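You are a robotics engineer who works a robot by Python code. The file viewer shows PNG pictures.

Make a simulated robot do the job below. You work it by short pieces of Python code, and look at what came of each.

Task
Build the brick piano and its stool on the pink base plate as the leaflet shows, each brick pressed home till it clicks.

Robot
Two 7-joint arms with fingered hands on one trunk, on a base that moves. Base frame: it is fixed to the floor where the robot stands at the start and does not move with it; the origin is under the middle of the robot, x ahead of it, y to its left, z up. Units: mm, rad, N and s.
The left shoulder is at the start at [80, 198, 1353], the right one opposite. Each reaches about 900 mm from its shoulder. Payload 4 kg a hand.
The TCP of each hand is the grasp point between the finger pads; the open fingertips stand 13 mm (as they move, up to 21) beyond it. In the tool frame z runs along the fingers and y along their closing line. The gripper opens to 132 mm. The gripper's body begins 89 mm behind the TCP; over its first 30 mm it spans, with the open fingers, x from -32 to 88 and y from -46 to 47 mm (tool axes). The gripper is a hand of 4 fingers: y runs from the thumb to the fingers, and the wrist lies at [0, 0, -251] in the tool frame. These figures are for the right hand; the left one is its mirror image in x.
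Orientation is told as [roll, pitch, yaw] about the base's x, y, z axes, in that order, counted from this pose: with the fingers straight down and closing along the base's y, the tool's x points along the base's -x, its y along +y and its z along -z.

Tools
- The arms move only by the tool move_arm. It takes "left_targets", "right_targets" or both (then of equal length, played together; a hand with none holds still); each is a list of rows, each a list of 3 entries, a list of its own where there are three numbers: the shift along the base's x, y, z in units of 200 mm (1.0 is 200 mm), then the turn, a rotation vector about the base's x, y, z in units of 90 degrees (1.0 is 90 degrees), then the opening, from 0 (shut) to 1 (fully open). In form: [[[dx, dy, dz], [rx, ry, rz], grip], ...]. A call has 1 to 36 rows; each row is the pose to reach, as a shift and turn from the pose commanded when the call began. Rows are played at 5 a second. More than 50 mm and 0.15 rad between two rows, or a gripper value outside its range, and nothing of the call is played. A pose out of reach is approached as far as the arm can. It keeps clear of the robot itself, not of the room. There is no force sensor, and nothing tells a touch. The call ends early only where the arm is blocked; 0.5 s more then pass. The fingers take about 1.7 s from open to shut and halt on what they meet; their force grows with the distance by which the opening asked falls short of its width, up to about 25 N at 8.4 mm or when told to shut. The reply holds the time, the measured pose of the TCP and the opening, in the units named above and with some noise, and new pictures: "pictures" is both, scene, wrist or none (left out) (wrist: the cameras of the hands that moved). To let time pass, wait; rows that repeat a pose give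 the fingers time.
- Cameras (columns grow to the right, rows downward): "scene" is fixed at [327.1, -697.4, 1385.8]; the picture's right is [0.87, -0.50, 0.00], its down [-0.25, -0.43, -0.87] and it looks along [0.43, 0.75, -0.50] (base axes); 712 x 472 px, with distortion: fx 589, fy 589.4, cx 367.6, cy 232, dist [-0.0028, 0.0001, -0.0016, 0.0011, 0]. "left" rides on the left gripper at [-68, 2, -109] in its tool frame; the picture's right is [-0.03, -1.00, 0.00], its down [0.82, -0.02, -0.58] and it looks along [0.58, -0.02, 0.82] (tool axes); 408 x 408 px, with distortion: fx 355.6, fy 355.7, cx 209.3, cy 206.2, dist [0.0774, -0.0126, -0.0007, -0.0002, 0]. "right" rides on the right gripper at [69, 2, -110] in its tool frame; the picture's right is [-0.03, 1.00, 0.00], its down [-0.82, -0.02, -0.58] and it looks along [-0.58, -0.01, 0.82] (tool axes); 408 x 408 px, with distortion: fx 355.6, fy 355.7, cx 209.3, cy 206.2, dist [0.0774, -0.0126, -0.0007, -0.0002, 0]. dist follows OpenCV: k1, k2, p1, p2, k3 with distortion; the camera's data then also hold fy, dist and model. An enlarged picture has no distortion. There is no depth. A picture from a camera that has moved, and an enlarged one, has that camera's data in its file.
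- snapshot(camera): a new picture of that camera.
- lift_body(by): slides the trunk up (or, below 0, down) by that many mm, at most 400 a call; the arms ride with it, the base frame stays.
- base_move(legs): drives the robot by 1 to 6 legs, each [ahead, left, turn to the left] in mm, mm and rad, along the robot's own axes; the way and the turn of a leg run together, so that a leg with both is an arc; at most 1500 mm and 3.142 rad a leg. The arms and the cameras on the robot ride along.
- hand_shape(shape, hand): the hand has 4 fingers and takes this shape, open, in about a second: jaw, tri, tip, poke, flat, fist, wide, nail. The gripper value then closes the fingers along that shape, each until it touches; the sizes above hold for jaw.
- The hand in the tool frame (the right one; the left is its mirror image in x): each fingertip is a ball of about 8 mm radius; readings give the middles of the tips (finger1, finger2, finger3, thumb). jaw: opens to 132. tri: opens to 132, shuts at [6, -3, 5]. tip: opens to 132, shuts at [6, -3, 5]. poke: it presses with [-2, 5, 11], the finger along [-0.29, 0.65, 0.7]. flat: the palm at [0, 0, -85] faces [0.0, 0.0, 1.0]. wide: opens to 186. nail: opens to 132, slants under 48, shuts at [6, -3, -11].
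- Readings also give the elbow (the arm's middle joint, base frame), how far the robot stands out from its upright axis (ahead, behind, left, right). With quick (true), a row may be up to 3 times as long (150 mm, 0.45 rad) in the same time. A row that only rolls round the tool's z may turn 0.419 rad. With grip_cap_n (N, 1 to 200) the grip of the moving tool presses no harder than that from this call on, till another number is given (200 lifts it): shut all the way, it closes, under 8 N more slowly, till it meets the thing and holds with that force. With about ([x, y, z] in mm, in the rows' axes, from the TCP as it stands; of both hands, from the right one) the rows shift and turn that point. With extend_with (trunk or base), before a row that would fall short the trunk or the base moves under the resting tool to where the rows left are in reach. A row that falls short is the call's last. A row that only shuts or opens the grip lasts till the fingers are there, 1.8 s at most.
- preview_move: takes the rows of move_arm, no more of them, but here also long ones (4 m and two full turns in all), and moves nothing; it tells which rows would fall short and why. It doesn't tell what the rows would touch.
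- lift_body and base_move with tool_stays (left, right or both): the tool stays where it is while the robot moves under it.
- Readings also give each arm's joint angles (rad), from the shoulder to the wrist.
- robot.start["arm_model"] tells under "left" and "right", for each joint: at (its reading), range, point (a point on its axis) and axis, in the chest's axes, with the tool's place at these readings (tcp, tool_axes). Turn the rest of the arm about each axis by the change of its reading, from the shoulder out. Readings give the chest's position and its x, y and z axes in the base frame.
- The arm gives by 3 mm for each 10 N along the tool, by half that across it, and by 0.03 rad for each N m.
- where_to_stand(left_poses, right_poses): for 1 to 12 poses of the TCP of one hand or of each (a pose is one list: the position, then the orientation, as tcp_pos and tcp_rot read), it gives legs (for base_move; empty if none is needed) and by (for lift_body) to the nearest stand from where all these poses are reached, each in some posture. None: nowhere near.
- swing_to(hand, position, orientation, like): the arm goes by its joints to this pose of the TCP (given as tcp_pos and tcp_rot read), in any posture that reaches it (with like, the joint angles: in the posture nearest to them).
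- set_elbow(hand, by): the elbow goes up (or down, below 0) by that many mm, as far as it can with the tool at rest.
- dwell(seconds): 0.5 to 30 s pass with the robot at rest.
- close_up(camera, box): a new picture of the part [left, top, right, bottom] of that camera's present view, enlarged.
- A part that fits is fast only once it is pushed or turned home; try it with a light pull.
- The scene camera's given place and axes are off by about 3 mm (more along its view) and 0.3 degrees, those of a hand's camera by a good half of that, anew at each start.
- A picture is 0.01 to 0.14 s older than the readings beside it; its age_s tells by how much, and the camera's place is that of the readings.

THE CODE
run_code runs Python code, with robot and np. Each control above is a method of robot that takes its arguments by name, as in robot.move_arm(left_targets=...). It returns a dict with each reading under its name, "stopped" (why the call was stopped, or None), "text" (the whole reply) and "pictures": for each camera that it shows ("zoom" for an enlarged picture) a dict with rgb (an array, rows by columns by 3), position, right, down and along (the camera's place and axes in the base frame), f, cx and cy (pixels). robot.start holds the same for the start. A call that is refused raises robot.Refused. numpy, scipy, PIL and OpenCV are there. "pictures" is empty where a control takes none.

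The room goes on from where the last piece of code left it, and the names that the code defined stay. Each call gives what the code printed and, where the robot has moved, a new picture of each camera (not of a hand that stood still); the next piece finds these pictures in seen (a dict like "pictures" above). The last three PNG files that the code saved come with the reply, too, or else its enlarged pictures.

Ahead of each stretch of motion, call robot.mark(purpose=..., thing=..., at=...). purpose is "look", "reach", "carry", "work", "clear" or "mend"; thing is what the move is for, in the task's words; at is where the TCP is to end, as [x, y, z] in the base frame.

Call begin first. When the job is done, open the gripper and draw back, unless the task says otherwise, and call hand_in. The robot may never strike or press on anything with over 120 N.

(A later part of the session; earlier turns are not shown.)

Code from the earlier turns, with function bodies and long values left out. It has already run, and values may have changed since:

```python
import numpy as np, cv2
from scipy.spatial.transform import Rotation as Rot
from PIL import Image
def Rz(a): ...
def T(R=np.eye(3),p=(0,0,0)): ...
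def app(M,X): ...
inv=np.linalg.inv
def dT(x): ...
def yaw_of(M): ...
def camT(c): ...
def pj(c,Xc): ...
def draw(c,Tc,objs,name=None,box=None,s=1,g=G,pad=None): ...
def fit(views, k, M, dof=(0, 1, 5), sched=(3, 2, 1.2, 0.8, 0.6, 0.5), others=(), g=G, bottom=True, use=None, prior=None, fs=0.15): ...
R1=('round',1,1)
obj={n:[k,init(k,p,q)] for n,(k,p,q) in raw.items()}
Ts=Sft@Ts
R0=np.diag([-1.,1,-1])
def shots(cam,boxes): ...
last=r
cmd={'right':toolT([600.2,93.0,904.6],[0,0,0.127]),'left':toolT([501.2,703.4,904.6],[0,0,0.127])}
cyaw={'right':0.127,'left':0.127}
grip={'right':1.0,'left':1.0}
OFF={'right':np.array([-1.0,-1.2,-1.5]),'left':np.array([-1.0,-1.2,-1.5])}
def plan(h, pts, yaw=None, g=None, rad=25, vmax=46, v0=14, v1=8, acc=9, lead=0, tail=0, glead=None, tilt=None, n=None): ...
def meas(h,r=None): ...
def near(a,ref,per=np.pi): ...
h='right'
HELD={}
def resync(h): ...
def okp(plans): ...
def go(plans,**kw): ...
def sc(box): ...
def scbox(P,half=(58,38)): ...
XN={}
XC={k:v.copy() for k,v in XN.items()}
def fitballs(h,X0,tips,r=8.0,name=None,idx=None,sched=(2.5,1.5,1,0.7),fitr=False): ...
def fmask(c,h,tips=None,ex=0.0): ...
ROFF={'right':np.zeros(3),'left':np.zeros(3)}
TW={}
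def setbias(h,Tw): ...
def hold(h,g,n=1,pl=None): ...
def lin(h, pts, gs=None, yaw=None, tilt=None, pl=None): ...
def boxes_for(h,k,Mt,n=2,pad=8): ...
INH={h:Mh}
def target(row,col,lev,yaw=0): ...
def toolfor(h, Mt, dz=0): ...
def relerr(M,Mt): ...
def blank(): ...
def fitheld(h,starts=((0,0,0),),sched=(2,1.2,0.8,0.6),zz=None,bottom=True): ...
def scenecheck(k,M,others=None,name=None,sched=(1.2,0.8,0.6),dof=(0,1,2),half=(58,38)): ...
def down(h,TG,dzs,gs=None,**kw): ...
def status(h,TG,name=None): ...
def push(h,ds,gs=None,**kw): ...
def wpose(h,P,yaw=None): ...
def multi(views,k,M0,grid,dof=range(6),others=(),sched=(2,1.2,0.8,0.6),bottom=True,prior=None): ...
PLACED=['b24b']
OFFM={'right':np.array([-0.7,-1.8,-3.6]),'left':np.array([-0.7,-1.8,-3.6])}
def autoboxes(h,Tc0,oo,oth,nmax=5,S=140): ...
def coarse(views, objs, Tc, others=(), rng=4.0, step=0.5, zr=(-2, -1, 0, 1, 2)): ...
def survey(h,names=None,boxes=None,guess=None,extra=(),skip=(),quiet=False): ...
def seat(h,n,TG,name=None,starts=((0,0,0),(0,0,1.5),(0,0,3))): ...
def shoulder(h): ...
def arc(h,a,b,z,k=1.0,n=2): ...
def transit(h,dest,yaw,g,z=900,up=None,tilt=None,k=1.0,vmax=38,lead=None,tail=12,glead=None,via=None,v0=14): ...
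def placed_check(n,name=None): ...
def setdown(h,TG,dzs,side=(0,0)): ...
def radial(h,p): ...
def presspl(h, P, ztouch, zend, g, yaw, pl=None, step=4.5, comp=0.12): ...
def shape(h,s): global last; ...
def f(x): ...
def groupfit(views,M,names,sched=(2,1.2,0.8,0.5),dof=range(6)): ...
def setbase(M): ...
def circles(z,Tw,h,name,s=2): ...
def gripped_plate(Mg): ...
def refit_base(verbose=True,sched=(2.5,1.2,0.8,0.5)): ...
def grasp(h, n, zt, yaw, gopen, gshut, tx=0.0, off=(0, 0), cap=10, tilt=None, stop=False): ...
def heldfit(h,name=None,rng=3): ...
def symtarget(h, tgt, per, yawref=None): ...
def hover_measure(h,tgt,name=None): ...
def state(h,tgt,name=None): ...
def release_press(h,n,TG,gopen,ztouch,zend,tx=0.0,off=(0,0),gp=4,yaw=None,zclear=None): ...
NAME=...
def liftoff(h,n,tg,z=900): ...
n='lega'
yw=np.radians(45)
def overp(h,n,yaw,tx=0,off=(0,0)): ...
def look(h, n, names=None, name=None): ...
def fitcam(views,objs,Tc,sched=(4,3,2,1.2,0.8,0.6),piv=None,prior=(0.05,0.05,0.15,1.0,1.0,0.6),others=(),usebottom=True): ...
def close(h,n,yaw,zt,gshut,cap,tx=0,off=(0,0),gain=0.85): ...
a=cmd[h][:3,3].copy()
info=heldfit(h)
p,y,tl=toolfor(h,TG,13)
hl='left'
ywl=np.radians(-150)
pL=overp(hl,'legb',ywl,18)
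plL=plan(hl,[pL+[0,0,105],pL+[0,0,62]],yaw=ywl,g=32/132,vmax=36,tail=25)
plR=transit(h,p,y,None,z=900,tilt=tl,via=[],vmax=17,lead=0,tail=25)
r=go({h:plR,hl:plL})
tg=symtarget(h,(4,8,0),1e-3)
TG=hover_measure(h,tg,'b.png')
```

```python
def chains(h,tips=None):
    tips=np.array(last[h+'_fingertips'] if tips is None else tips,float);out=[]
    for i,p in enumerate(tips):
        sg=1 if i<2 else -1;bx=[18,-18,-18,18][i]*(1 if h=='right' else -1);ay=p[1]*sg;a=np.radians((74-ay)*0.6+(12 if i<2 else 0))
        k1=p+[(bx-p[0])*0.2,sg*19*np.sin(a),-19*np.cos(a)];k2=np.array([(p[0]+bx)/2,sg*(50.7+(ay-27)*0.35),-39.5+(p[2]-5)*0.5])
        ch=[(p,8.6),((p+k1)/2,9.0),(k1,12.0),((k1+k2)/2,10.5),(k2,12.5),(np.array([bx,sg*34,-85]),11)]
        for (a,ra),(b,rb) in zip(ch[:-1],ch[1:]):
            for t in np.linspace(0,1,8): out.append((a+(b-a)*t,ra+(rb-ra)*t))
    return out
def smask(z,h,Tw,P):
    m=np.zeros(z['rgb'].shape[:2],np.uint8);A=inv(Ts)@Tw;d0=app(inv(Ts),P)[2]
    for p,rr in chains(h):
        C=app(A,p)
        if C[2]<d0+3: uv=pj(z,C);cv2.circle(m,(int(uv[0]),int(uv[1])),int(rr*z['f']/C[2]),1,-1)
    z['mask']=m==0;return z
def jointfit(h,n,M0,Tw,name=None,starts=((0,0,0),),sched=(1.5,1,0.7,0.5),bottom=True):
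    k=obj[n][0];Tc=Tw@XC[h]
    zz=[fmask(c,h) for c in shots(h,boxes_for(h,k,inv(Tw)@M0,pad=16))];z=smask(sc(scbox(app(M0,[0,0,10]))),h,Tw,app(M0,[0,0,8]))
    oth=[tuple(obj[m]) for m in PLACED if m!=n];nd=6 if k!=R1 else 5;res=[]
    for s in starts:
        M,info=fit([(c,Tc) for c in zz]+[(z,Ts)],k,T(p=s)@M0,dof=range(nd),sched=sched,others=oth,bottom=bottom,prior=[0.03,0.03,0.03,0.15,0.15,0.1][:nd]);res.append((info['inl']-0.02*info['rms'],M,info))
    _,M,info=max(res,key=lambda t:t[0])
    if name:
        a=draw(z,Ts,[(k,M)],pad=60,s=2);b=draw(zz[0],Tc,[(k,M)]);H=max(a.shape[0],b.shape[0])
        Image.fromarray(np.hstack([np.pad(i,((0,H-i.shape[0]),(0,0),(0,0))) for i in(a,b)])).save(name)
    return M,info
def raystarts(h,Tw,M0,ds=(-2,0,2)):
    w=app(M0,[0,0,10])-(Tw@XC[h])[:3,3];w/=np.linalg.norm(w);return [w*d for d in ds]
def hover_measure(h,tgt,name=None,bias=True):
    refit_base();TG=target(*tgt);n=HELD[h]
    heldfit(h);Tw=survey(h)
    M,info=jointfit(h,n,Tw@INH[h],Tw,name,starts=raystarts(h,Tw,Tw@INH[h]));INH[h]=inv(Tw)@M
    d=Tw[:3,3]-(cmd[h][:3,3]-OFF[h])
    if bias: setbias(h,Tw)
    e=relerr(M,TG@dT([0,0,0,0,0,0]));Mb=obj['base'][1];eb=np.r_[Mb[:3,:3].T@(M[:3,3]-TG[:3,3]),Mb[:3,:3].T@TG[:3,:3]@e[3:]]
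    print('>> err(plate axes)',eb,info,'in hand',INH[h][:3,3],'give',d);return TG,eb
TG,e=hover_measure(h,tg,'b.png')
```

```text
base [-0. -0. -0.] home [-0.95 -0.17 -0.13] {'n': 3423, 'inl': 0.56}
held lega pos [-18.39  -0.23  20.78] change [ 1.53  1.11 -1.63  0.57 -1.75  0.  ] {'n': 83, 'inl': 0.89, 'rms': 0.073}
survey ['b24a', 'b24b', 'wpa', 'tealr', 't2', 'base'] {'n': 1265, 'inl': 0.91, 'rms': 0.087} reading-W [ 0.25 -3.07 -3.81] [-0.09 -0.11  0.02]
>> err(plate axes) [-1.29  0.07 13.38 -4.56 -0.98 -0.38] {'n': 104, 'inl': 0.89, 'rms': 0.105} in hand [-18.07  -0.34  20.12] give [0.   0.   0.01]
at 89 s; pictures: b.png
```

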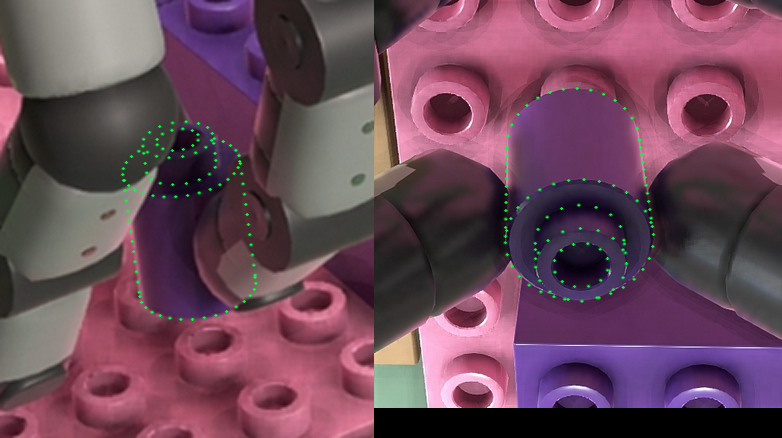

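```python
tg=symtarget(h,(4,8,0),1e-3,np.radians(7.4));TG=target(*tg)
r=go({h:setdown(h,TG,[10,6,3.5,2.2])})
TG,e=hover_measure(h,tg,'b.png',bias=False)
```

```text
right t 90.3 rows 4 tcp [610.9  52.1 835.3] err [ 1.69 -0.5  -1.84] rot err [ 0.15  0.27 -0.1 ] w 12.1
["right joints allow a turn about the tool's z of: [2.443, -4.014]"]
base [-0.    0.04 -0.01] home [-0.95 -0.13 -0.14] {'n': 3423, 'inl': 0.52}
held lega pos [-16.6   -1.37  18.62] change [-0.23 -1.76  1.52 -8.44  0.82 -0.  ] {'n': 79, 'inl': 0.9, 'rms': 0.057}
survey ['b24a', 'b24b', 'wpa', 'tealr', 't2', 'base'] {'n': 1418, 'inl': 0.92, 'rms': 0.084} reading-W [-0.46 -2.43 -5.12] [-0.05 -0.07  0.13]
>> err(plate axes) [-0.05  0.03  3.8  -5.29  6.52  0.2 ] {'n': 87, 'inl': 0.89, 'rms': 0.058} in hand [-16.39  -1.37  18.25] give [ 1.45  1.29 -0.26]
at 90 s; pictures: scene, right, b.png
```

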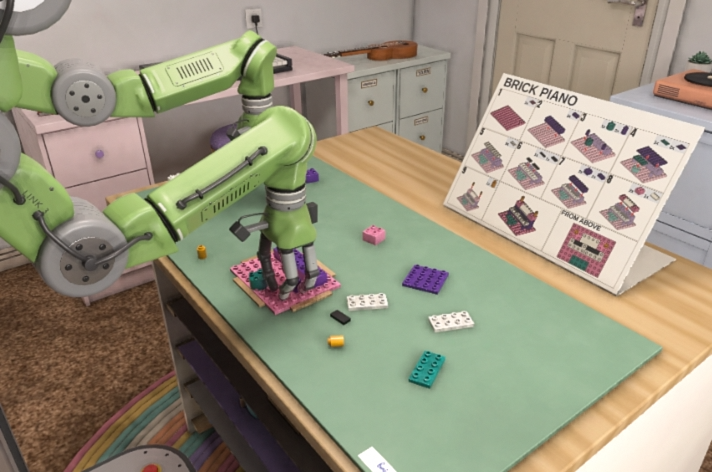

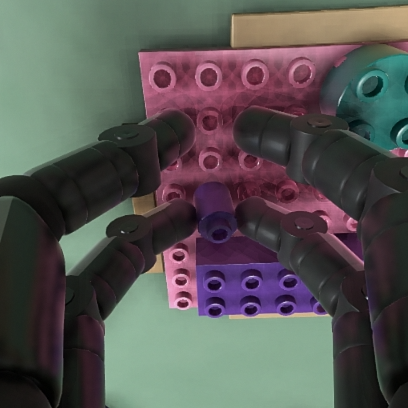

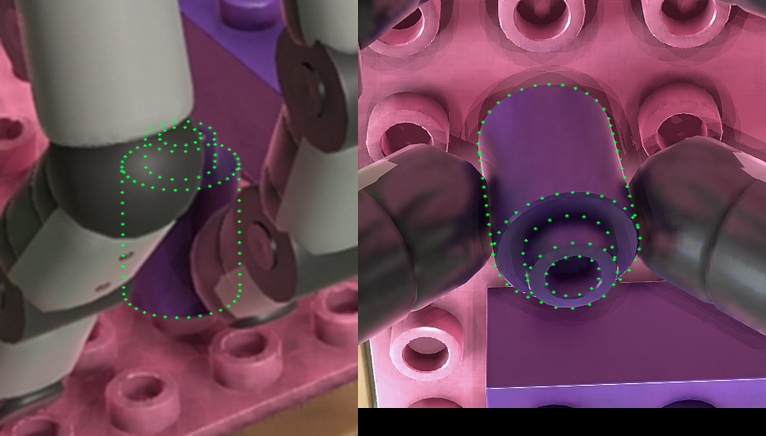

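```python
setbias(h,TW[h])
Mleg=TW[h]@INH[h];grp=app(Mleg,[0,0,14.0]);d=np.r_[(TG[:3,3]-grp)[:2],-0.4];print(d)
a=cmd[h][:3,3].copy();r=go({h:lin(h,[a+d,a+d])})
INH[h]=inv(T(p=d)@TW[h])@T(p=(0,0,3.2))@TG
TG,e=hover_measure(h,tg,'b.png',bias=False)
```

```text
[-1.36 -1.5  -0.4 ]
right t 91.1 rows 2 tcp [610.8  50.3 836.5] err [ 2.94 -0.8  -0.24] rot err [ 0.17  0.16 -0.15] w 12.3
["right joints allow a turn about the tool's z of: [2.443, -4.014]"]
base [ 0.   -0.    0.01] home [-0.95 -0.13 -0.13] {'n': 3423, 'inl': 0.51}
held lega pos [-18.08  -0.11  18.  ] change [ 0.1   0.05  0.42 -0.21 -0.97 -0.  ] {'n': 82, 'inl': 0.94, 'rms': 0.06}
survey ['b24a', 'b24b', 'wpa', 'tealr', 't2', 'base'] {'n': 1328, 'inl': 0.91, 'rms': 0.082} reading-W [ 0.86 -2.76 -3.33] [-0.04 -0.12  0.05]
>> err(plate axes) [-0.24  0.    4.01 -0.69 -0.84  0.02] {'n': 89, 'inl': 0.89, 'rms': 0.07} in hand [-17.76  -0.11  17.45] give [-0.06  0.03 -0.19]
at 91 s; pictures: scene, b.png
```

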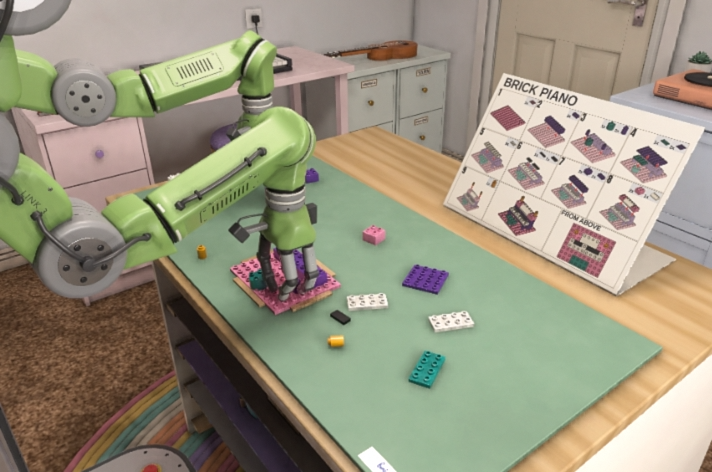

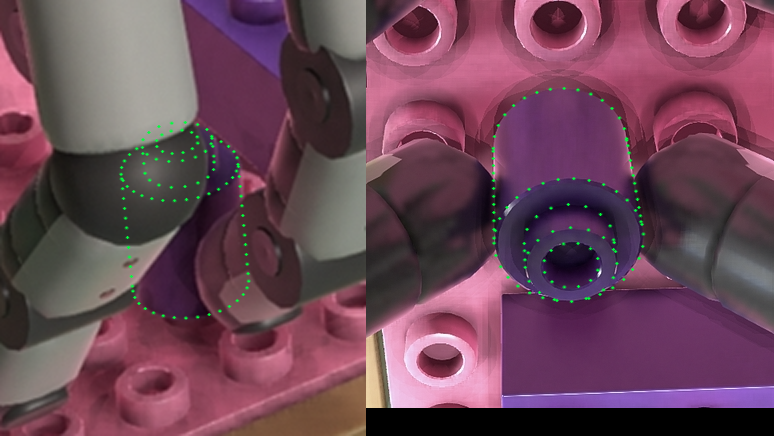

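```python
def release_over(h,n,TG,gopen,ztouch,tx=0.0,off=(0,0),gp=4,yaw=None,zclear=None,above=2.5):
    obj[n][1]=TW[h]@INH[h];del HELD[h];PLACED.append(n);setbias(h,TW[h]) if False else None
    yw=near(yaw_of(obj['base'][1]),cyaw[h],np.pi/2) if yaw is None else yaw
    P=app(obj['base'][1],app(inv(obj['base'][1]),TG[:3,3])+np.r_[off,0])-Rz(yw)@R0@np.array([tx,0,0.]);q=P+OFF[h]
    robot.mark(purpose='work',thing=NAME[n],at=[float(v) for v in q+[0,0,ztouch-4]])
    p=cmd[h][:3,3].copy();g0=grip[h]*132;zc=zclear or ztouch+7
    pl=lin(h,[p+[0,0,0.3],p+[0,0,1.0],p+[0,0,3]],[(g0+gopen)/2/132,gopen/132,gopen/132])
    zmid=(p[2]+3+q[2]+zc)/2
    pl+=lin(h,[np.r_[p[:2],zmid]],pl=pl)
    m=max(1,int(np.ceil((gopen-gp)/14)))
    pl+=lin(h,[np.r_[p[:2],q[2]+zc]]+[q+[0,0,zc]]*m,[gopen/132]+list(np.linspace(gopen,gp,m+1)[1:]/132),yaw=yw,tilt=ROFF[h],pl=pl)
    pl+=lin(h,[q+[0,0,ztouch+above]],pl=pl)
    r=go({h:pl});print(r[h+'_fingertips']);return yw
def pressnow(h,n,tg,yw,ztouch,zend,tx=0.0,off=(0,0),name='b.png',step=4.5,comp=0.12):
    TG=target(*tg);P=app(obj['base'][1],app(inv(obj['base'][1]),TG[:3,3])+np.r_[off,0])-Rz(yw)@R0@np.array([tx,0,0.])
    pl=[]
    if np.linalg.norm((P+OFF[h]-cmd[h][:3,3])[:2])>0.7: pl=lin(h,[np.r_[(P+OFF[h])[:2],cmd[h][2,3]-0.5]])
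    pl+=presspl(h,P,ztouch,zend,grip[h],yw,pl,step=step,comp=comp)
    r=go({h:pl});print(r[h+'_fingertips']);refit_base();return seat(h,n,target(*tg),name)
def seat(h,n,TG,name=None,starts=((0,0,0),(0,0,1.5),(0,0,3.2))):
    k=obj[n][0];Tw=survey(h,skip=[n])
    M,info=jointfit(h,n,TG,Tw,name,starts=starts,bottom=False);obj[n][1]=M
    d=Tw[:3,3]-(cmd[h][:3,3]-OFF[h]);e=relerr(M,TG);Mb=obj['base'][1];eb=np.r_[Mb[:3,:3].T@(M[:3,3]-TG[:3,3]),Mb[:3,:3].T@TG[:3,:3]@e[3:]]
    print('>> seat',n,eb,info,' give',d,'force ~%.0f N'%(d[2]/0.3),' TCP',Mb[:3,:3].T@(Tw[:3,3]-TG[:3,3]))
    return eb
yw=release_over(h,n,TG,24,39,tx=-18,gp=1.5)
refit_base();e=seat(h,n,target(*tg),'b.png');setbias(h,TW[h])
```

```text
right t 94.7 rows 8 tcp [608.9  50.8 855.1] err [ 1.86 -0.73 -0.82] rot err [ 0.02  0.03 -0.38] w 0.0
["right joints allow a turn about the tool's z of: [2.618, -4.014]"]
[[18.2, 6.8, 4.7], [-18.1, 5.6, 6.8], [-18.4, -6.8, 4.9], [18.5, -5.4, 4.6]]
base [-0.01 -0.05  0.01] home [-0.96 -0.18 -0.12] {'n': 3401, 'inl': 0.58}
survey ['b24a', 'b24b', 'tealr', 't2', 'base'] {'n': 971, 'inl': 0.91, 'rms': 0.094} reading-W [ 0.63 -2.49 -4.11] [-0.08 -0.2   0.01]
>> seat lega [-0.03  0.01  3.62 -0.32 -0.6   0.  ] {'n': 106, 'inl': 0.75, 'rms': 0.085}  give [-0.91 -0.16  0.  ] force ~0 N  TCP [-18.93   0.02  41.5 ]
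at 95 s; pictures: scene, right, b.png
```

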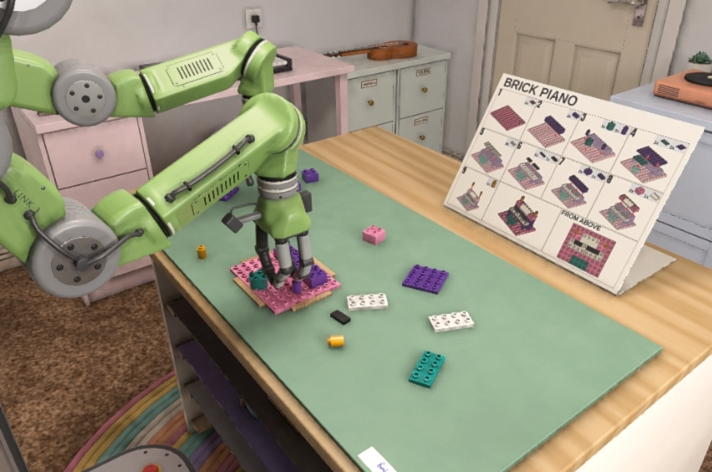

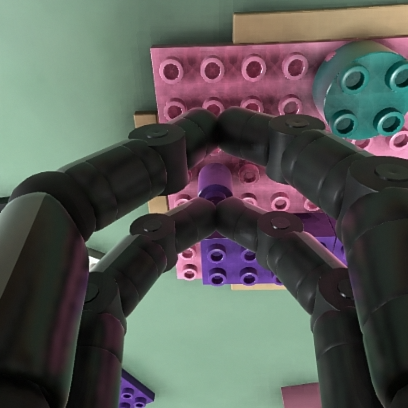

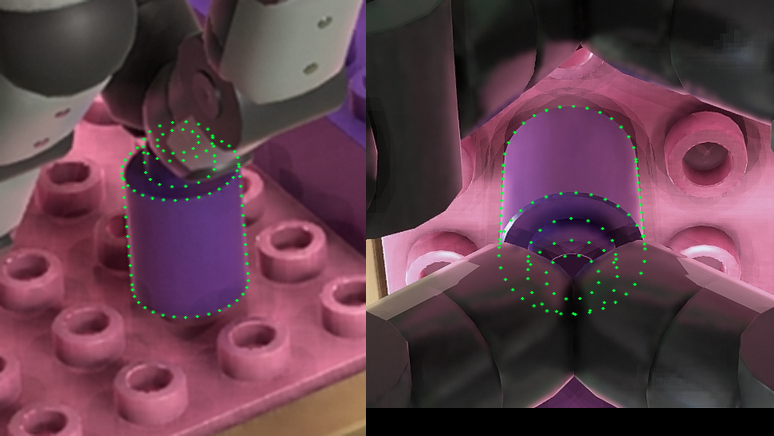

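```python
e=pressnow(h,n,tg,yw,39.5,32,tx=-18,step=2.5)
```

```text
right t 96.0 rows 5 tcp [609.5  52.9 852.6] err [2.18 1.42 6.18] rot err [-0.01 -0.72 -0.49] w 0.0
["right joints allow a turn about the tool's z of: [2.443, -4.014]"]
[[18.0, 8.4, 4.9], [-18.6, 6.3, 5.1], [-19.0, -5.8, 4.6], [18.5, -5.4, 4.6]]
base [ 0.    0.   -0.01] home [-0.96 -0.18 -0.13] {'n': 3403, 'inl': 0.57}
survey ['b24a', 'b24b', 'tealr', 't2', 'base'] {'n': 1012, 'inl': 0.9, 'rms': 0.093} reading-W [ 0.63 -1.09 -2.53] [-0.06 -0.16  0.05]
>> seat lega [-0.21 -0.    0.3  -1.13  2.11 -0.  ] {'n': 113, 'inl': 0.72, 'rms': 0.068}  give [0.32 0.75 5.42] force ~18 N  TCP [-18.24   0.63  37.42]
at 96 s; pictures: scene, right, b.png
```

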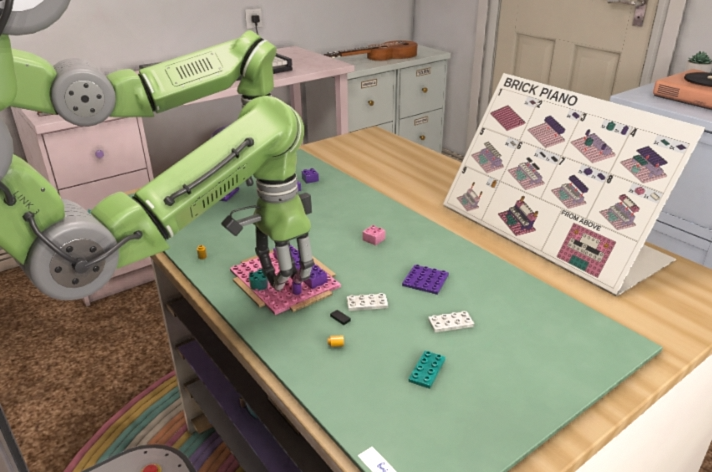

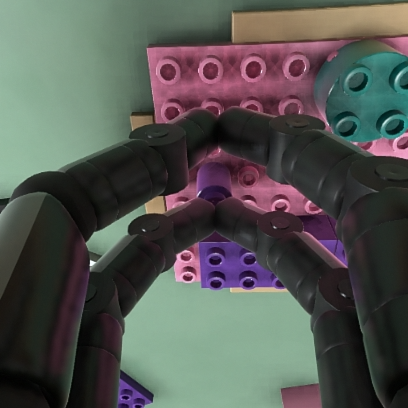

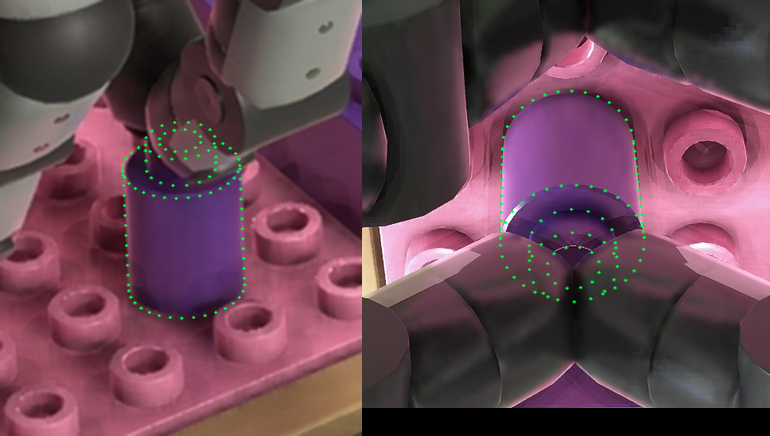

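```python
info=liftoff(h,n,tg)
hl='left'
zl=shots(hl,[[0,0,408,408]])[0];Xl=inv(meas(hl))@camT(zl);print(Xl.round(3))
Xn=XN['left'].copy();Xn[:3,:3]=Rot.from_matrix([Xn[:3,:3],Xl[:3,:3]]).mean().as_matrix();Xn[:3,3]=[-68,2,-109];XN['left']=Xn
X,xx,e=fitballs(hl,Xn,[[-18,23.9,5],[18,23.9,5],[18,-23.9,5],[-18,-23.9,5]],name='a.png',sched=(3,2.5,1.5,1,0.7));print(X[:3,3],e)
XC[hl]=X
Tw=survey(hl,names=['legb','b24c','b22b'])
```

```text
right t 97.7 rows 6 tcp [608.2  50.1 899.9] err [ 0.88 -1.38 -0.1 ] rot err [-0.03 -0.14 -0.38] w 0.0
["right joints allow a turn about the tool's z of: [2.618, -3.84]"]
base [-0.01  0.03  0.01] home [-0.97 -0.16 -0.12] {'n': 3413, 'inl': 0.74}
check lega [0.57 0.   0.  ] {'n': 89, 'inl': 0.57, 'rms': 0.19}
[[  -0.02    0.82    0.57  -69.15]
 [  -1.     -0.02   -0.01    2.71]
 [   0.     -0.58    0.82 -108.77]
 [   0.      0.      0.      1.  ]]
[ -66.33    2.71 -106.65] 0.12284187980808625
survey ['legb', 'b24c', 'b22b'] {'n': 943, 'inl': 0.94, 'rms': 0.064} reading-W [ 0.9  -1.19 -3.49] [ 0.08 -0.    0.04]
at 98 s; pictures: scene, right, a.png
```

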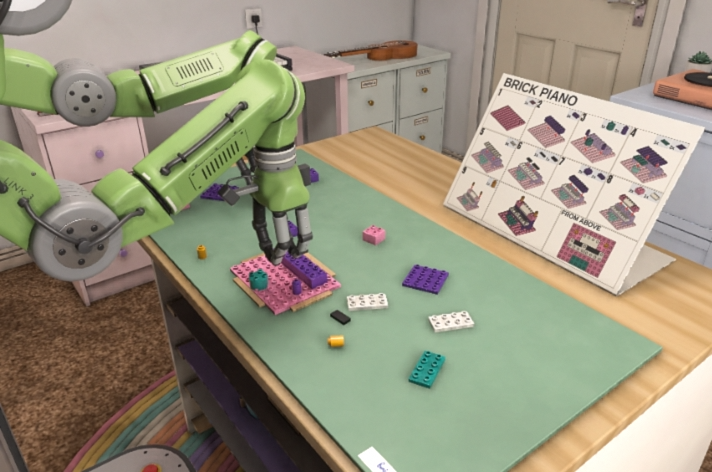

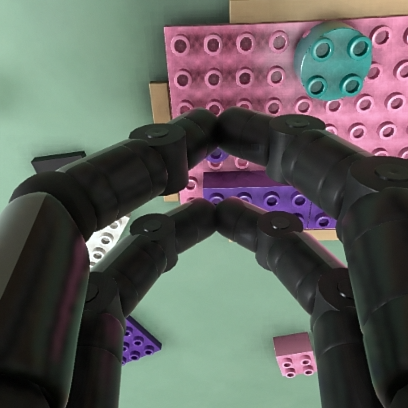

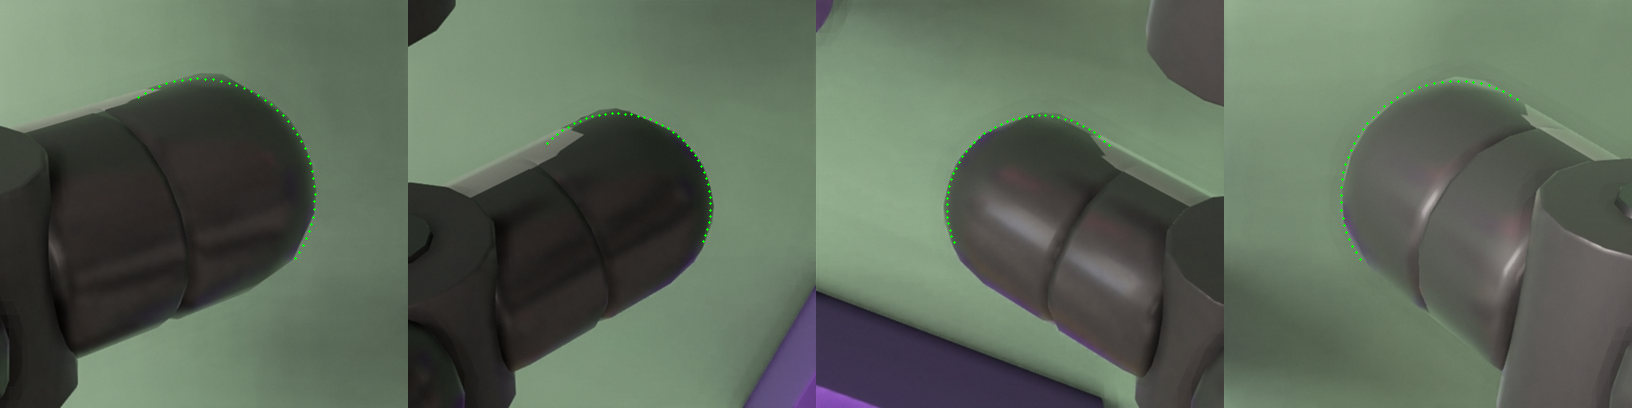

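```python
XC['right'][0,3]+=1.0;XC['left'][0,3]-=1.0
OFFM['left']=np.array([0.3,-1.5,-3.6])
look(hl,'legb',names=['legb','b24c','b22b'])
ywR=near(yaw_of(obj['p44a'][1]),np.radians(120),np.pi/2);OFF[h]=np.array([-1.6,-1.0,-3.2]);ROFF[h]=np.radians([0.1,-0.25,0.25])
pR=overp(h,'p44a',ywR)
plR=transit(h,pR+[0,0,45],ywR,78/132,z=900,via=[],vmax=36,lead=0,tail=25)
pL=overp(hl,'legb',ywl,18)
plL=plan(hl,[pL+[0,0,50],pL+[0,0,21.5]],yaw=ywl,g=26/132,tilt=ROFF[hl],vmax=8,v0=5,v1=3,tail=25)
robot.mark(purpose='reach',thing=NAME['legb'],at=[float(v) for v in pL+[0,0,21.5]])
plL=[(cmd[hl],cyaw[hl],grip[hl])]*max(0,len(plR)-len(plL))+plL
r=go({h:plR,hl:plL},grip_cap_n=3)
look(hl,'legb',names=['legb','b24c','b22b'],name='a.png')
refit_base();placed_check('lega','b.png')
```

```text
survey ['legb', 'b24c', 'b22b'] {'n': 938, 'inl': 0.93, 'rms': 0.064} reading-W [ 0.03 -1.68 -3.5 ] [ 0.08 -0.    0.04]
look legb [-0.06  0.03  0.  ] {'n': 111, 'inl': 0.9, 'rms': 0.071} in tool [18.81  0.15 63.8 ] OFF [-0.59 -0.85 -4.8 ] [ 0.1   0.08 -0.07]
right t 102.0 rows 17 tcp [836.2 -16.6 851.5] err [ 0.68 -0.8  -1.7 ] rot err [-0.19  0.18 -0.33] w 77.0
left t 102.0 rows 17 tcp [704.7 385.6 828.2] err [-1.32 -2.92  0.1 ] rot err [-0.12 -0.16  0.19] w 26.2
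["left joints allow a turn about the tool's z of: [4.538, -1.745]", "right joints allow a turn about the tool's z of: [4.363, -1.745]"]
survey ['legb', 'b24c', 'b22b'] {'n': 813, 'inl': 0.97, 'rms': 0.053} reading-W [-1.32 -2.61 -4.21] [0.03 0.03 0.05]
look legb [-0.04  0.    0.  ] {'n': 107, 'inl': 0.94, 'rms': 0.07} in tool [19.03 -0.75 21.03] OFF [-0.    0.31 -4.31] [ 0.15  0.18 -0.14]
base [ 0.    0.03 -0.01] home [-0.97 -0.13 -0.13] {'n': 3413, 'inl': 0.88}
check lega [0.47 0.   0.  ] {'n': 89, 'inl': 0.76, 'rms': 0.17}
at 102 s; pictures: scene, right, left, a.png, b.png
```

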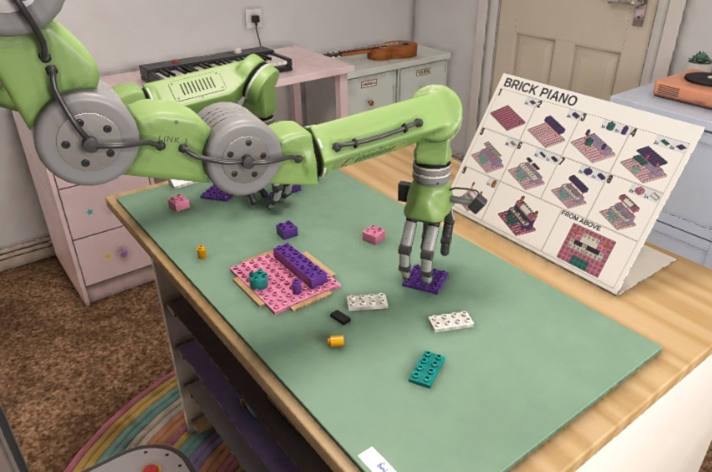

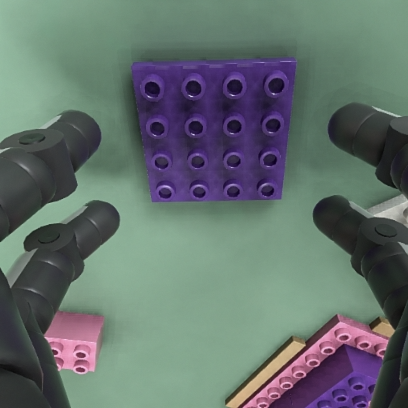

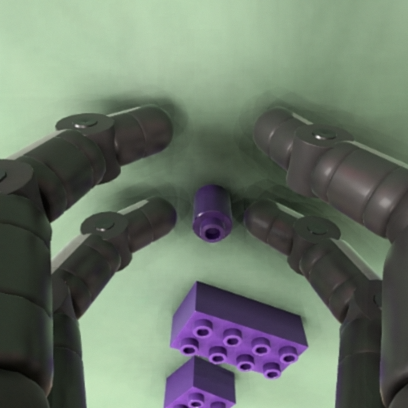

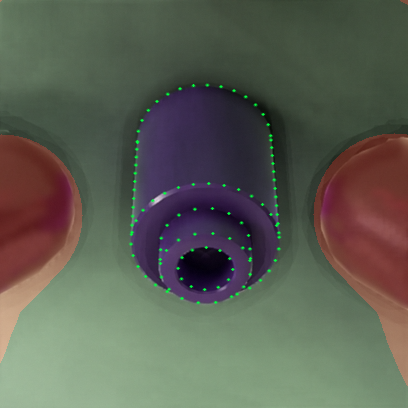

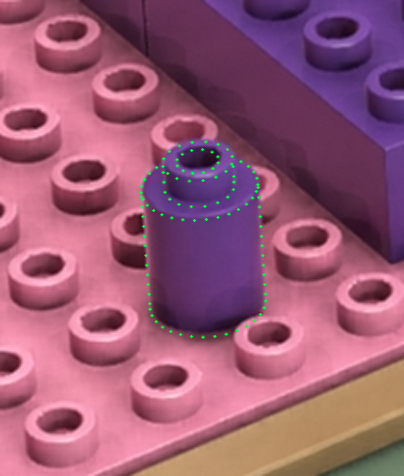

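```python
h='left';n='legb'
r=close(h,n,ywl,21,12.5,3,tx=18);info=heldfit(h)
robot.mark(purpose='carry',thing=NAME[n],at=[float(v) for v in target(4,1,0)[:3,3]+OFF[h]+[-18,-2,24]])
a=cmd[h][:3,3].copy()
r=go({h:lin(h,[a+[0,0,d] for d in(6,16,32,52)])});print(r['left_fingertips']);info=heldfit(h,'a.png')
```

```text
left t 103.7 rows 3 tcp [705.3 387.2 828.6] err [-1.18 -2.31  0.5 ] rot err [-0.12 -0.16  0.19] w 13.2
["left joints allow a turn about the tool's z of: [4.538, -1.745]"]
[[-18.6, 10.6, 4.2], [18.3, 13.9, 5.0], [18.9, -14.6, 5.0], [-17.7, -10.6, 3.0]]
held legb pos [17.85  0.04 20.01] change [-0.17 -0.28  1.01  0.36 -0.48 -0.  ] {'n': 82, 'inl': 0.95, 'rms': 0.057}
left t 104.9 rows 4 tcp [704.3 387.3 880.4] err [-2.18 -2.21  0.3 ] rot err [-0.14 -0.23  0.13] w 12.6
["left joints allow a turn about the tool's z of: [4.363, -1.92]"]
[[-18.3, 14.1, 4.8], [18.6, 14.9, 5.5], [17.8, -15.4, 4.9], [-18.0, -14.5, 4.6]]
held legb pos [18.75  0.02 22.78] change [ 0.75  0.44 -2.78 -0.39  0.74 -0.  ] {'n': 91, 'inl': 0.89, 'rms': 0.076}
at 105 s; pictures: scene, left, a.png
```

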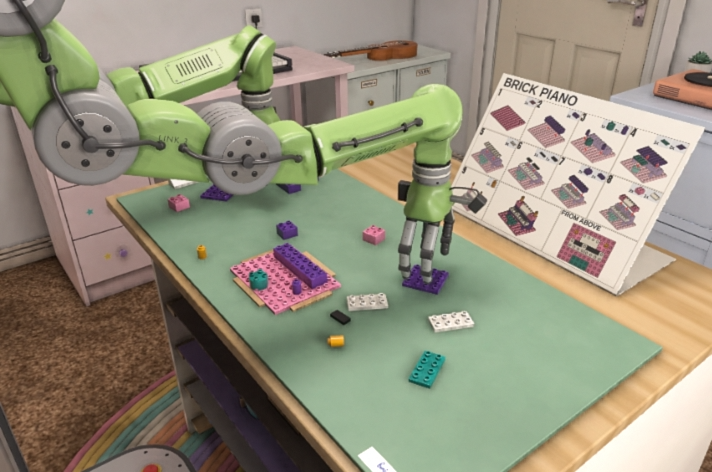

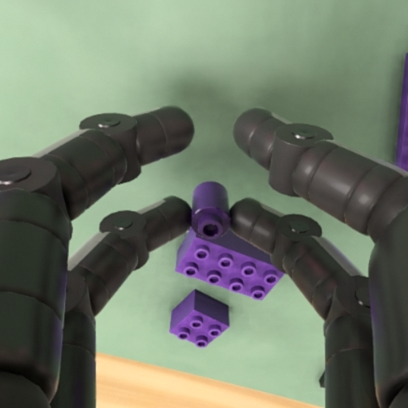

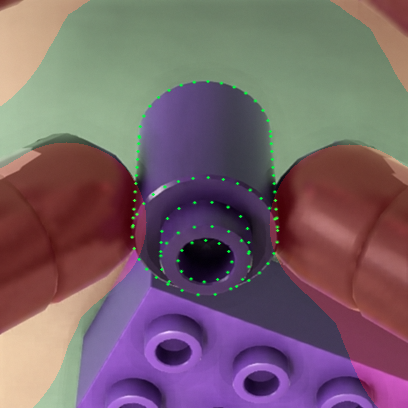

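```python
r=go({h:hold(h,9.2/132,1)},grip_cap_n=4);print(r['left_fingertips']);info=heldfit(h,'a.png')
```

```text
left t 105.6 rows 1 tcp [704.5 387.4 880.3] err [-1.98 -2.11  0.2 ] rot err [-0.12 -0.16  0.19] w 11.7
["left joints allow a turn about the tool's z of: [4.363, -1.92]"]
[[-17.6, 9.6, 2.7], [18.1, 12.9, 5.7], [18.0, -13.0, 4.5], [-17.9, -10.3, 3.8]]
held legb pos [18.57  0.02 21.88] change [-0.16 -0.09  0.9   0.09 -0.11 -0.  ] {'n': 74, 'inl': 0.88, 'rms': 0.082}
at 106 s; pictures: scene, a.png
```

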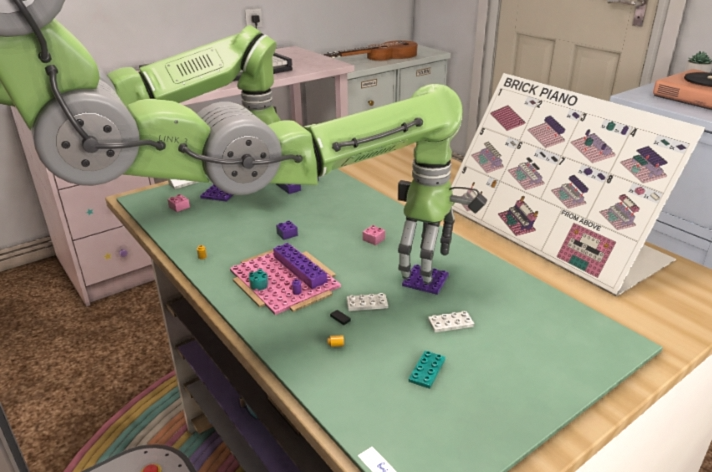

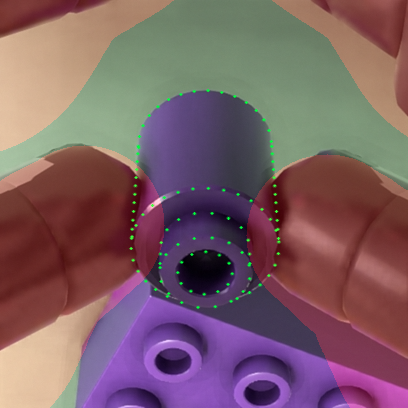

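```python
def level(h,frac=0.0):
    # forget the (wandering) lean of a round part in the pinch, keeping its grip point
    M=INH[h];g=app(M,[0,0,14]);zax=M[:3,2];tgt=np.array([0,0,-1.]);ax=np.cross(zax,tgt);Rr=Rot.from_rotvec(ax*(1-frac)).as_matrix()
    INH[h]=T(Rr,g-Rr@g)@M
level(h)
tg=symtarget(h,(4,1,0),1e-3,np.radians(-172.6));TG=target(*tg)
p,y,tl=toolfor(h,TG,13);print(p,np.degrees(y),np.degrees(tl))
r=go({h:transit(h,p,y,None,z=900,tilt=tl,via=[],vmax=30,lead=0,tail=25)});print(r['left_fingertips'],r['left_joint angles'])
TG,e=hover_measure(h,tg,'b.png')
```

```text
[594.28 164.82 848.27] -172.7202469603373 [0.15 0.18 0.  ]
left t 108.7 rows 13 tcp [593.  163.4 847.2] err [-1.28 -1.42 -1.07] rot err [-0.04 -0.17  0.03] w 8.9
["left joints allow a turn about the tool's z of: [4.538, -1.571]"]
[[-18.6, 11.4, 4.8], [18.1, 12.9, 5.7], [18.0, -13.0, 4.5], [-18.4, -13.2, 5.3]] [-0.717, -0.393, 1.136, 1.011, 2.368, 2.187, 1.518]
base [ 0.   -0.02 -0.  ] home [-0.97 -0.15 -0.13] {'n': 3413, 'inl': 0.81}
held legb pos [17.73 -0.14 21.19] change [-0.88 -0.25  0.69  0.85 -0.72 -0.  ] {'n': 73, 'inl': 0.85, 'rms': 0.082}
survey ['b24a', 'b24b', 'tealr', 'lega', 'candb', 'base'] {'n': 1093, 'inl': 0.88, 'rms': 0.074} reading-W [-1.48 -3.52 -4.61] [-0.07  0.14  0.01]
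>> err(plate axes) [-0.39  2.63 13.18  0.55 -1.48 -0.12] {'n': 112, 'inl': 0.8, 'rms': 0.102} in hand [17.68 -0.15 20.97] give [ 0.19  2.41 -0.77]
at 109 s; pictures: scene, left, b.png
```

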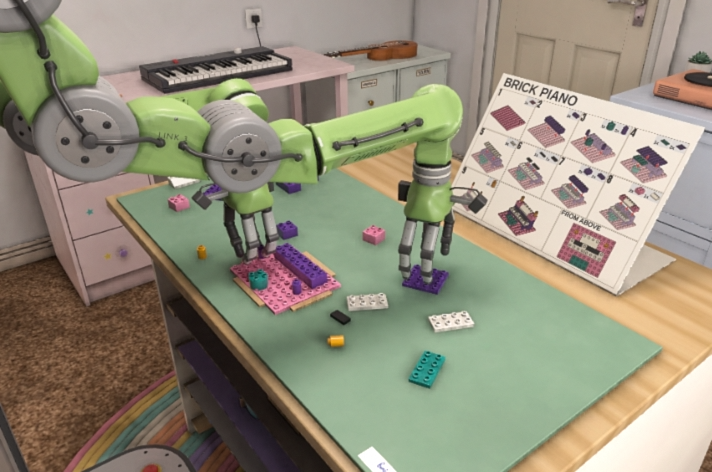

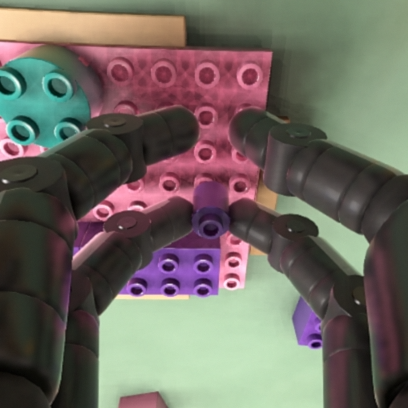

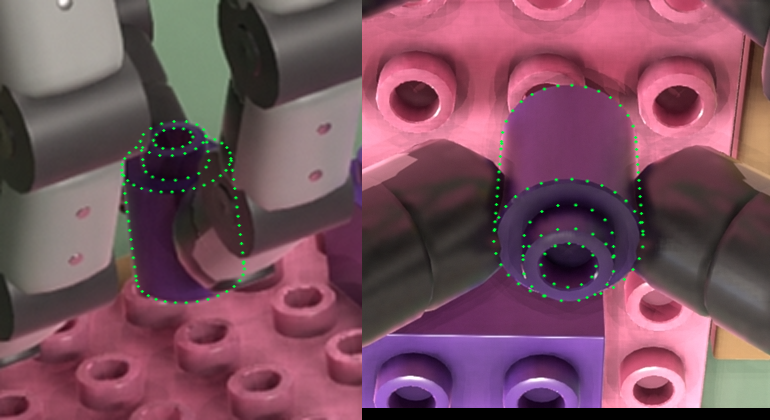

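```python
def setdown2(h,TG,dzs,side=(0,0),ref=0.0):
    # shift only: the hand keeps its orientation
    M=TW[h]@INH[h];d=TG[:3,3]-M[:3,3];p=cmd[h][:3,3]+d;s=obj['base'][1][:3,:3]@np.r_[side,0]
    return lin(h,[p+[0,0,z]+s*(1 if z>4 else 0.3) for z in dzs])
r=go({h:setdown2(h,TG,[11,7,4,2.6])})
TG,e=hover_measure(h,tg,'b.png',bias=False)
if max(abs(e[0]),abs(e[1]))<0.7 and max(abs(e[3]),abs(e[4]))<4.5 and e[2]<4.4:
    yw=release_over(h,n,TG,24,39.5,tx=18,gp=1.5)
    refit_base();e=seat(h,n,target(*tg),'c.png');setbias(h,TW[h])
```

```text
left t 109.8 rows 4 tcp [593.7 160.  837.8] err [-1.3  -2.26  0.11] rot err [-0.03 -0.22  0.03] w 9.1
["left joints allow a turn about the tool's z of: [4.712, -1.571]"]
base [ 0.    0.01 -0.  ] home [-0.96 -0.14 -0.13] {'n': 3413, 'inl': 0.78}
held legb pos [17.9  -0.54 20.48] change [ 0.    0.46  0.48  2.47 -0.21  0.  ] {'n': 74, 'inl': 0.93, 'rms': 0.05}
survey ['b24a', 'b24b', 'tealr', 'lega', 'b22a', 'base'] {'n': 1503, 'inl': 0.91, 'rms': 0.067} reading-W [-0.9  -3.02 -4.4 ] [-0.07  0.17 -0.01]
>> err(plate axes) [-0.79 -0.84  4.44  2.89 -2.82 -0.06] {'n': 109, 'inl': 0.85, 'rms': 0.079} in hand [17.62 -0.56 20.13] give [-0.6  -1.34  0.98]
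at 110 s; pictures: scene, left, b.png
```

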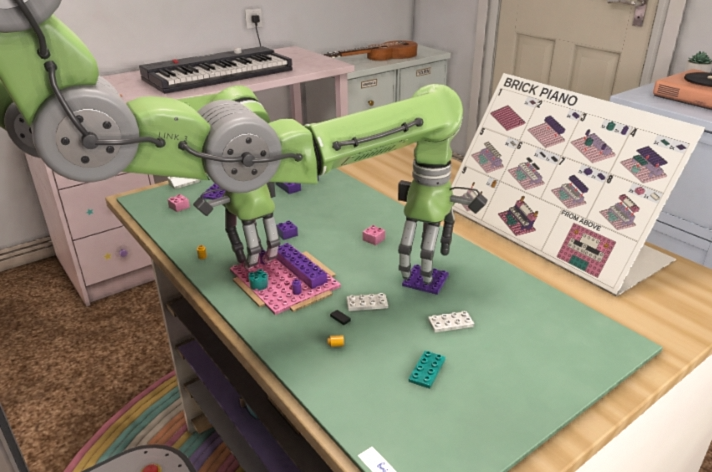

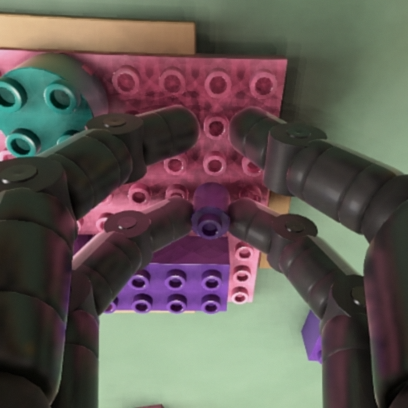

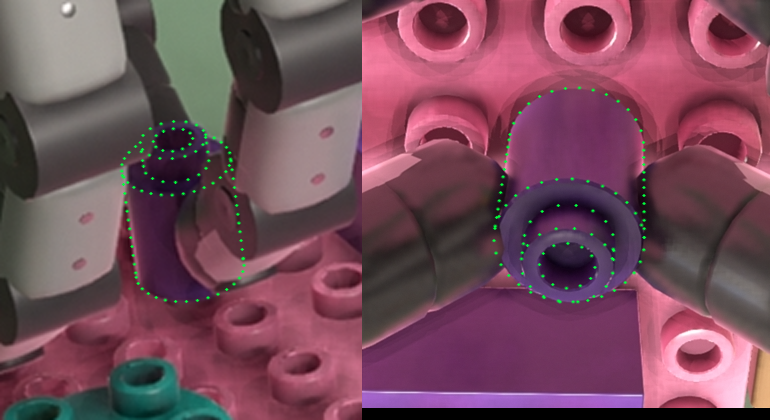

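```python
def nudge(h,TG,zgrip=14.0,dz=0.0,gain=1.0):
    M=TW[h]@INH[h];grp=app(M,[0,0,zgrip]);d=np.r_[(TG[:3,3]-grp)[:2]*gain,dz];print('nudge',d)
    a=cmd[h][:3,3].copy();Tw=TW[h];OFF[h][:2]=(a-Tw[:3,3])[:2]
    r=go({h:lin(h,[a+d,a+d])});return d
d=nudge(h,TG,dz=-0.3,gain=0.9)
TG,e=hover_measure(h,tg,'b.png',bias=False)
if max(abs(e[0]),abs(e[1]))<0.6 and max(abs(e[3]),abs(e[4]))<4.5 and e[2]<4.2:
    yw=release_over(h,n,TG,24,39.5,tx=18,gp=1.5)
    refit_base();e=seat(h,n,target(*tg),'c.png');setbias(h,TW[h])
```

```text
nudge [ 1.15  1.55 -0.3 ]
left t 110.4 rows 2 tcp [595.  162.5 838.3] err [-1.15 -1.3   0.91] rot err [-0.04 -0.17  0.03] w 9.0
["left joints allow a turn about the tool's z of: [4.712, -1.571]"]
base [ 0.   -0.01  0.  ] home [-0.96 -0.15 -0.13] {'n': 3413, 'inl': 0.78}
held legb pos [17.11  0.19 20.54] change [-0.07 -0.93 -0.35 -3.16  0.68 -0.  ] {'n': 67, 'inl': 0.85, 'rms': 0.053}
survey ['b24a', 'b24b', 'tealr', 'lega', 'b22a', 'base'] {'n': 1415, 'inl': 0.9, 'rms': 0.067} reading-W [-0.67 -2.35 -3.74] [-0.03  0.17  0.07]
>> err(plate axes) [-0.1   0.1   3.73  0.67 -0.22 -0.14] {'n': 107, 'inl': 0.82, 'rms': 0.077} in hand [17.04  0.16 20.66] give [-0.07  0.29  1.11]
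left t 114.1 rows 8 tcp [594.  161.8 856.9] err [-1.31 -1.96  0.74] rot err [-0.28 -0.11 -0.05] w 0.0
["left joints allow a turn about the tool's z of: [4.538, -1.745]"]
[[-18.1, 6.7, 4.3], [17.7, 5.1, 3.9], [17.5, -6.4, 5.4], [-17.5, -5.2, 4.4]]
base [ 0. -0. -0.] home [-0.96 -0.16 -0.13] {'n': 3420, 'inl': 0.85}
survey ['b24a', 'b24b', 'tealr', 'lega', 'candb', 'base'] {'n': 1082, 'inl': 0.88, 'rms': 0.082} reading-W [-1.23 -2.85 -2.53] [-0.04  0.06 -0.03]
>> seat legb [-0.35  0.    3.07 -1.87  1.25  0.  ] {'n': 128, 'inl': 0.66, 'rms': 0.12}  give [ 0.32  0.13 -0.27] force ~-1 N  TCP [-17.66   0.09  41.73]
at 114 s; pictures: scene, left, b.png, c.png
```

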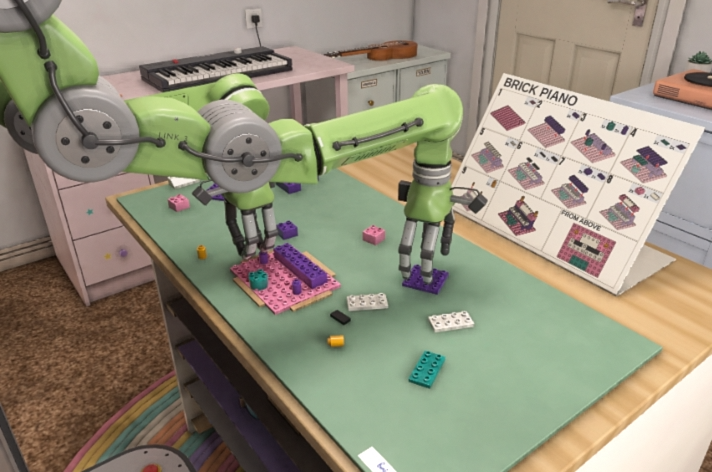

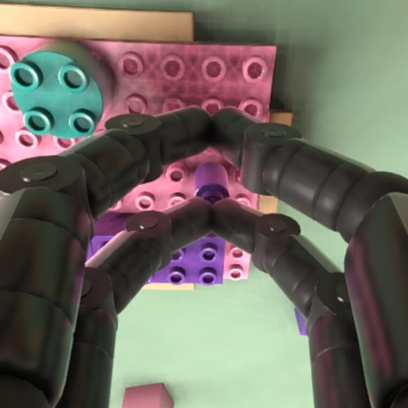

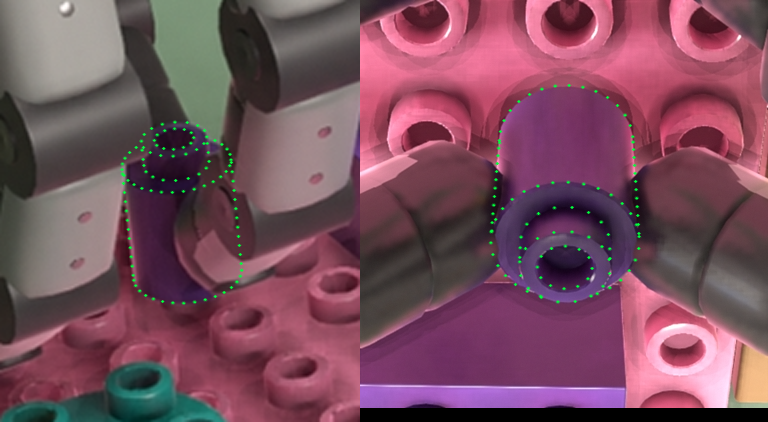

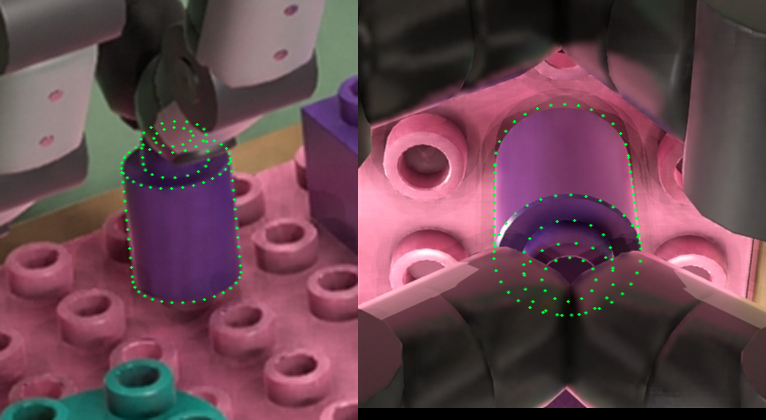

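```python
e=pressnow(h,n,tg,yw,39.5,31.5,tx=18,step=2.7)
if e[2]<0.8:
    info=liftoff(h,n,tg)
    Tw=survey(h,skip=['lega','legb'])
    for m,t in(('lega',(4,8,0)),('legb',(4,1,0))):
        M,info=jointfit(h,m,target(*t),Tw,'c.png' if m=='legb' else None,bottom=False);print(m,relerr(M,target(*t)),info)
```

```text
left t 115.4 rows 4 tcp [592.6 162.2 847.3] err [-1.81 -1.85  1.36] rot err [ 0.   -0.26 -0.03] w 0.0
["left joints allow a turn about the tool's z of: [4.712, -1.571]"]
[[-18.6, 5.9, 5.6], [18.7, 3.4, 4.0], [17.7, -6.5, 4.9], [-17.9, -2.5, 4.6]]
base [ 0.01 -0.    0.  ] home [-0.95 -0.16 -0.13] {'n': 3420, 'inl': 0.84}
survey ['b24a', 'b24b', 'tealr', 'lega', 'candb', 'base'] {'n': 1165, 'inl': 0.88, 'rms': 0.073} reading-W [-2.18 -2.72 -4.06] [ 0.05  0.21 -0.02]
>> seat legb [-0.46  0.02  2.8  -0.85  4.06  0.  ] {'n': 57, 'inl': 0.74, 'rms': 0.124}  give [ 0.45 -0.02  2.15] force ~7 N  TCP [-18.09   0.42  33.65]
at 123 s; pictures: scene, left, b.png
```

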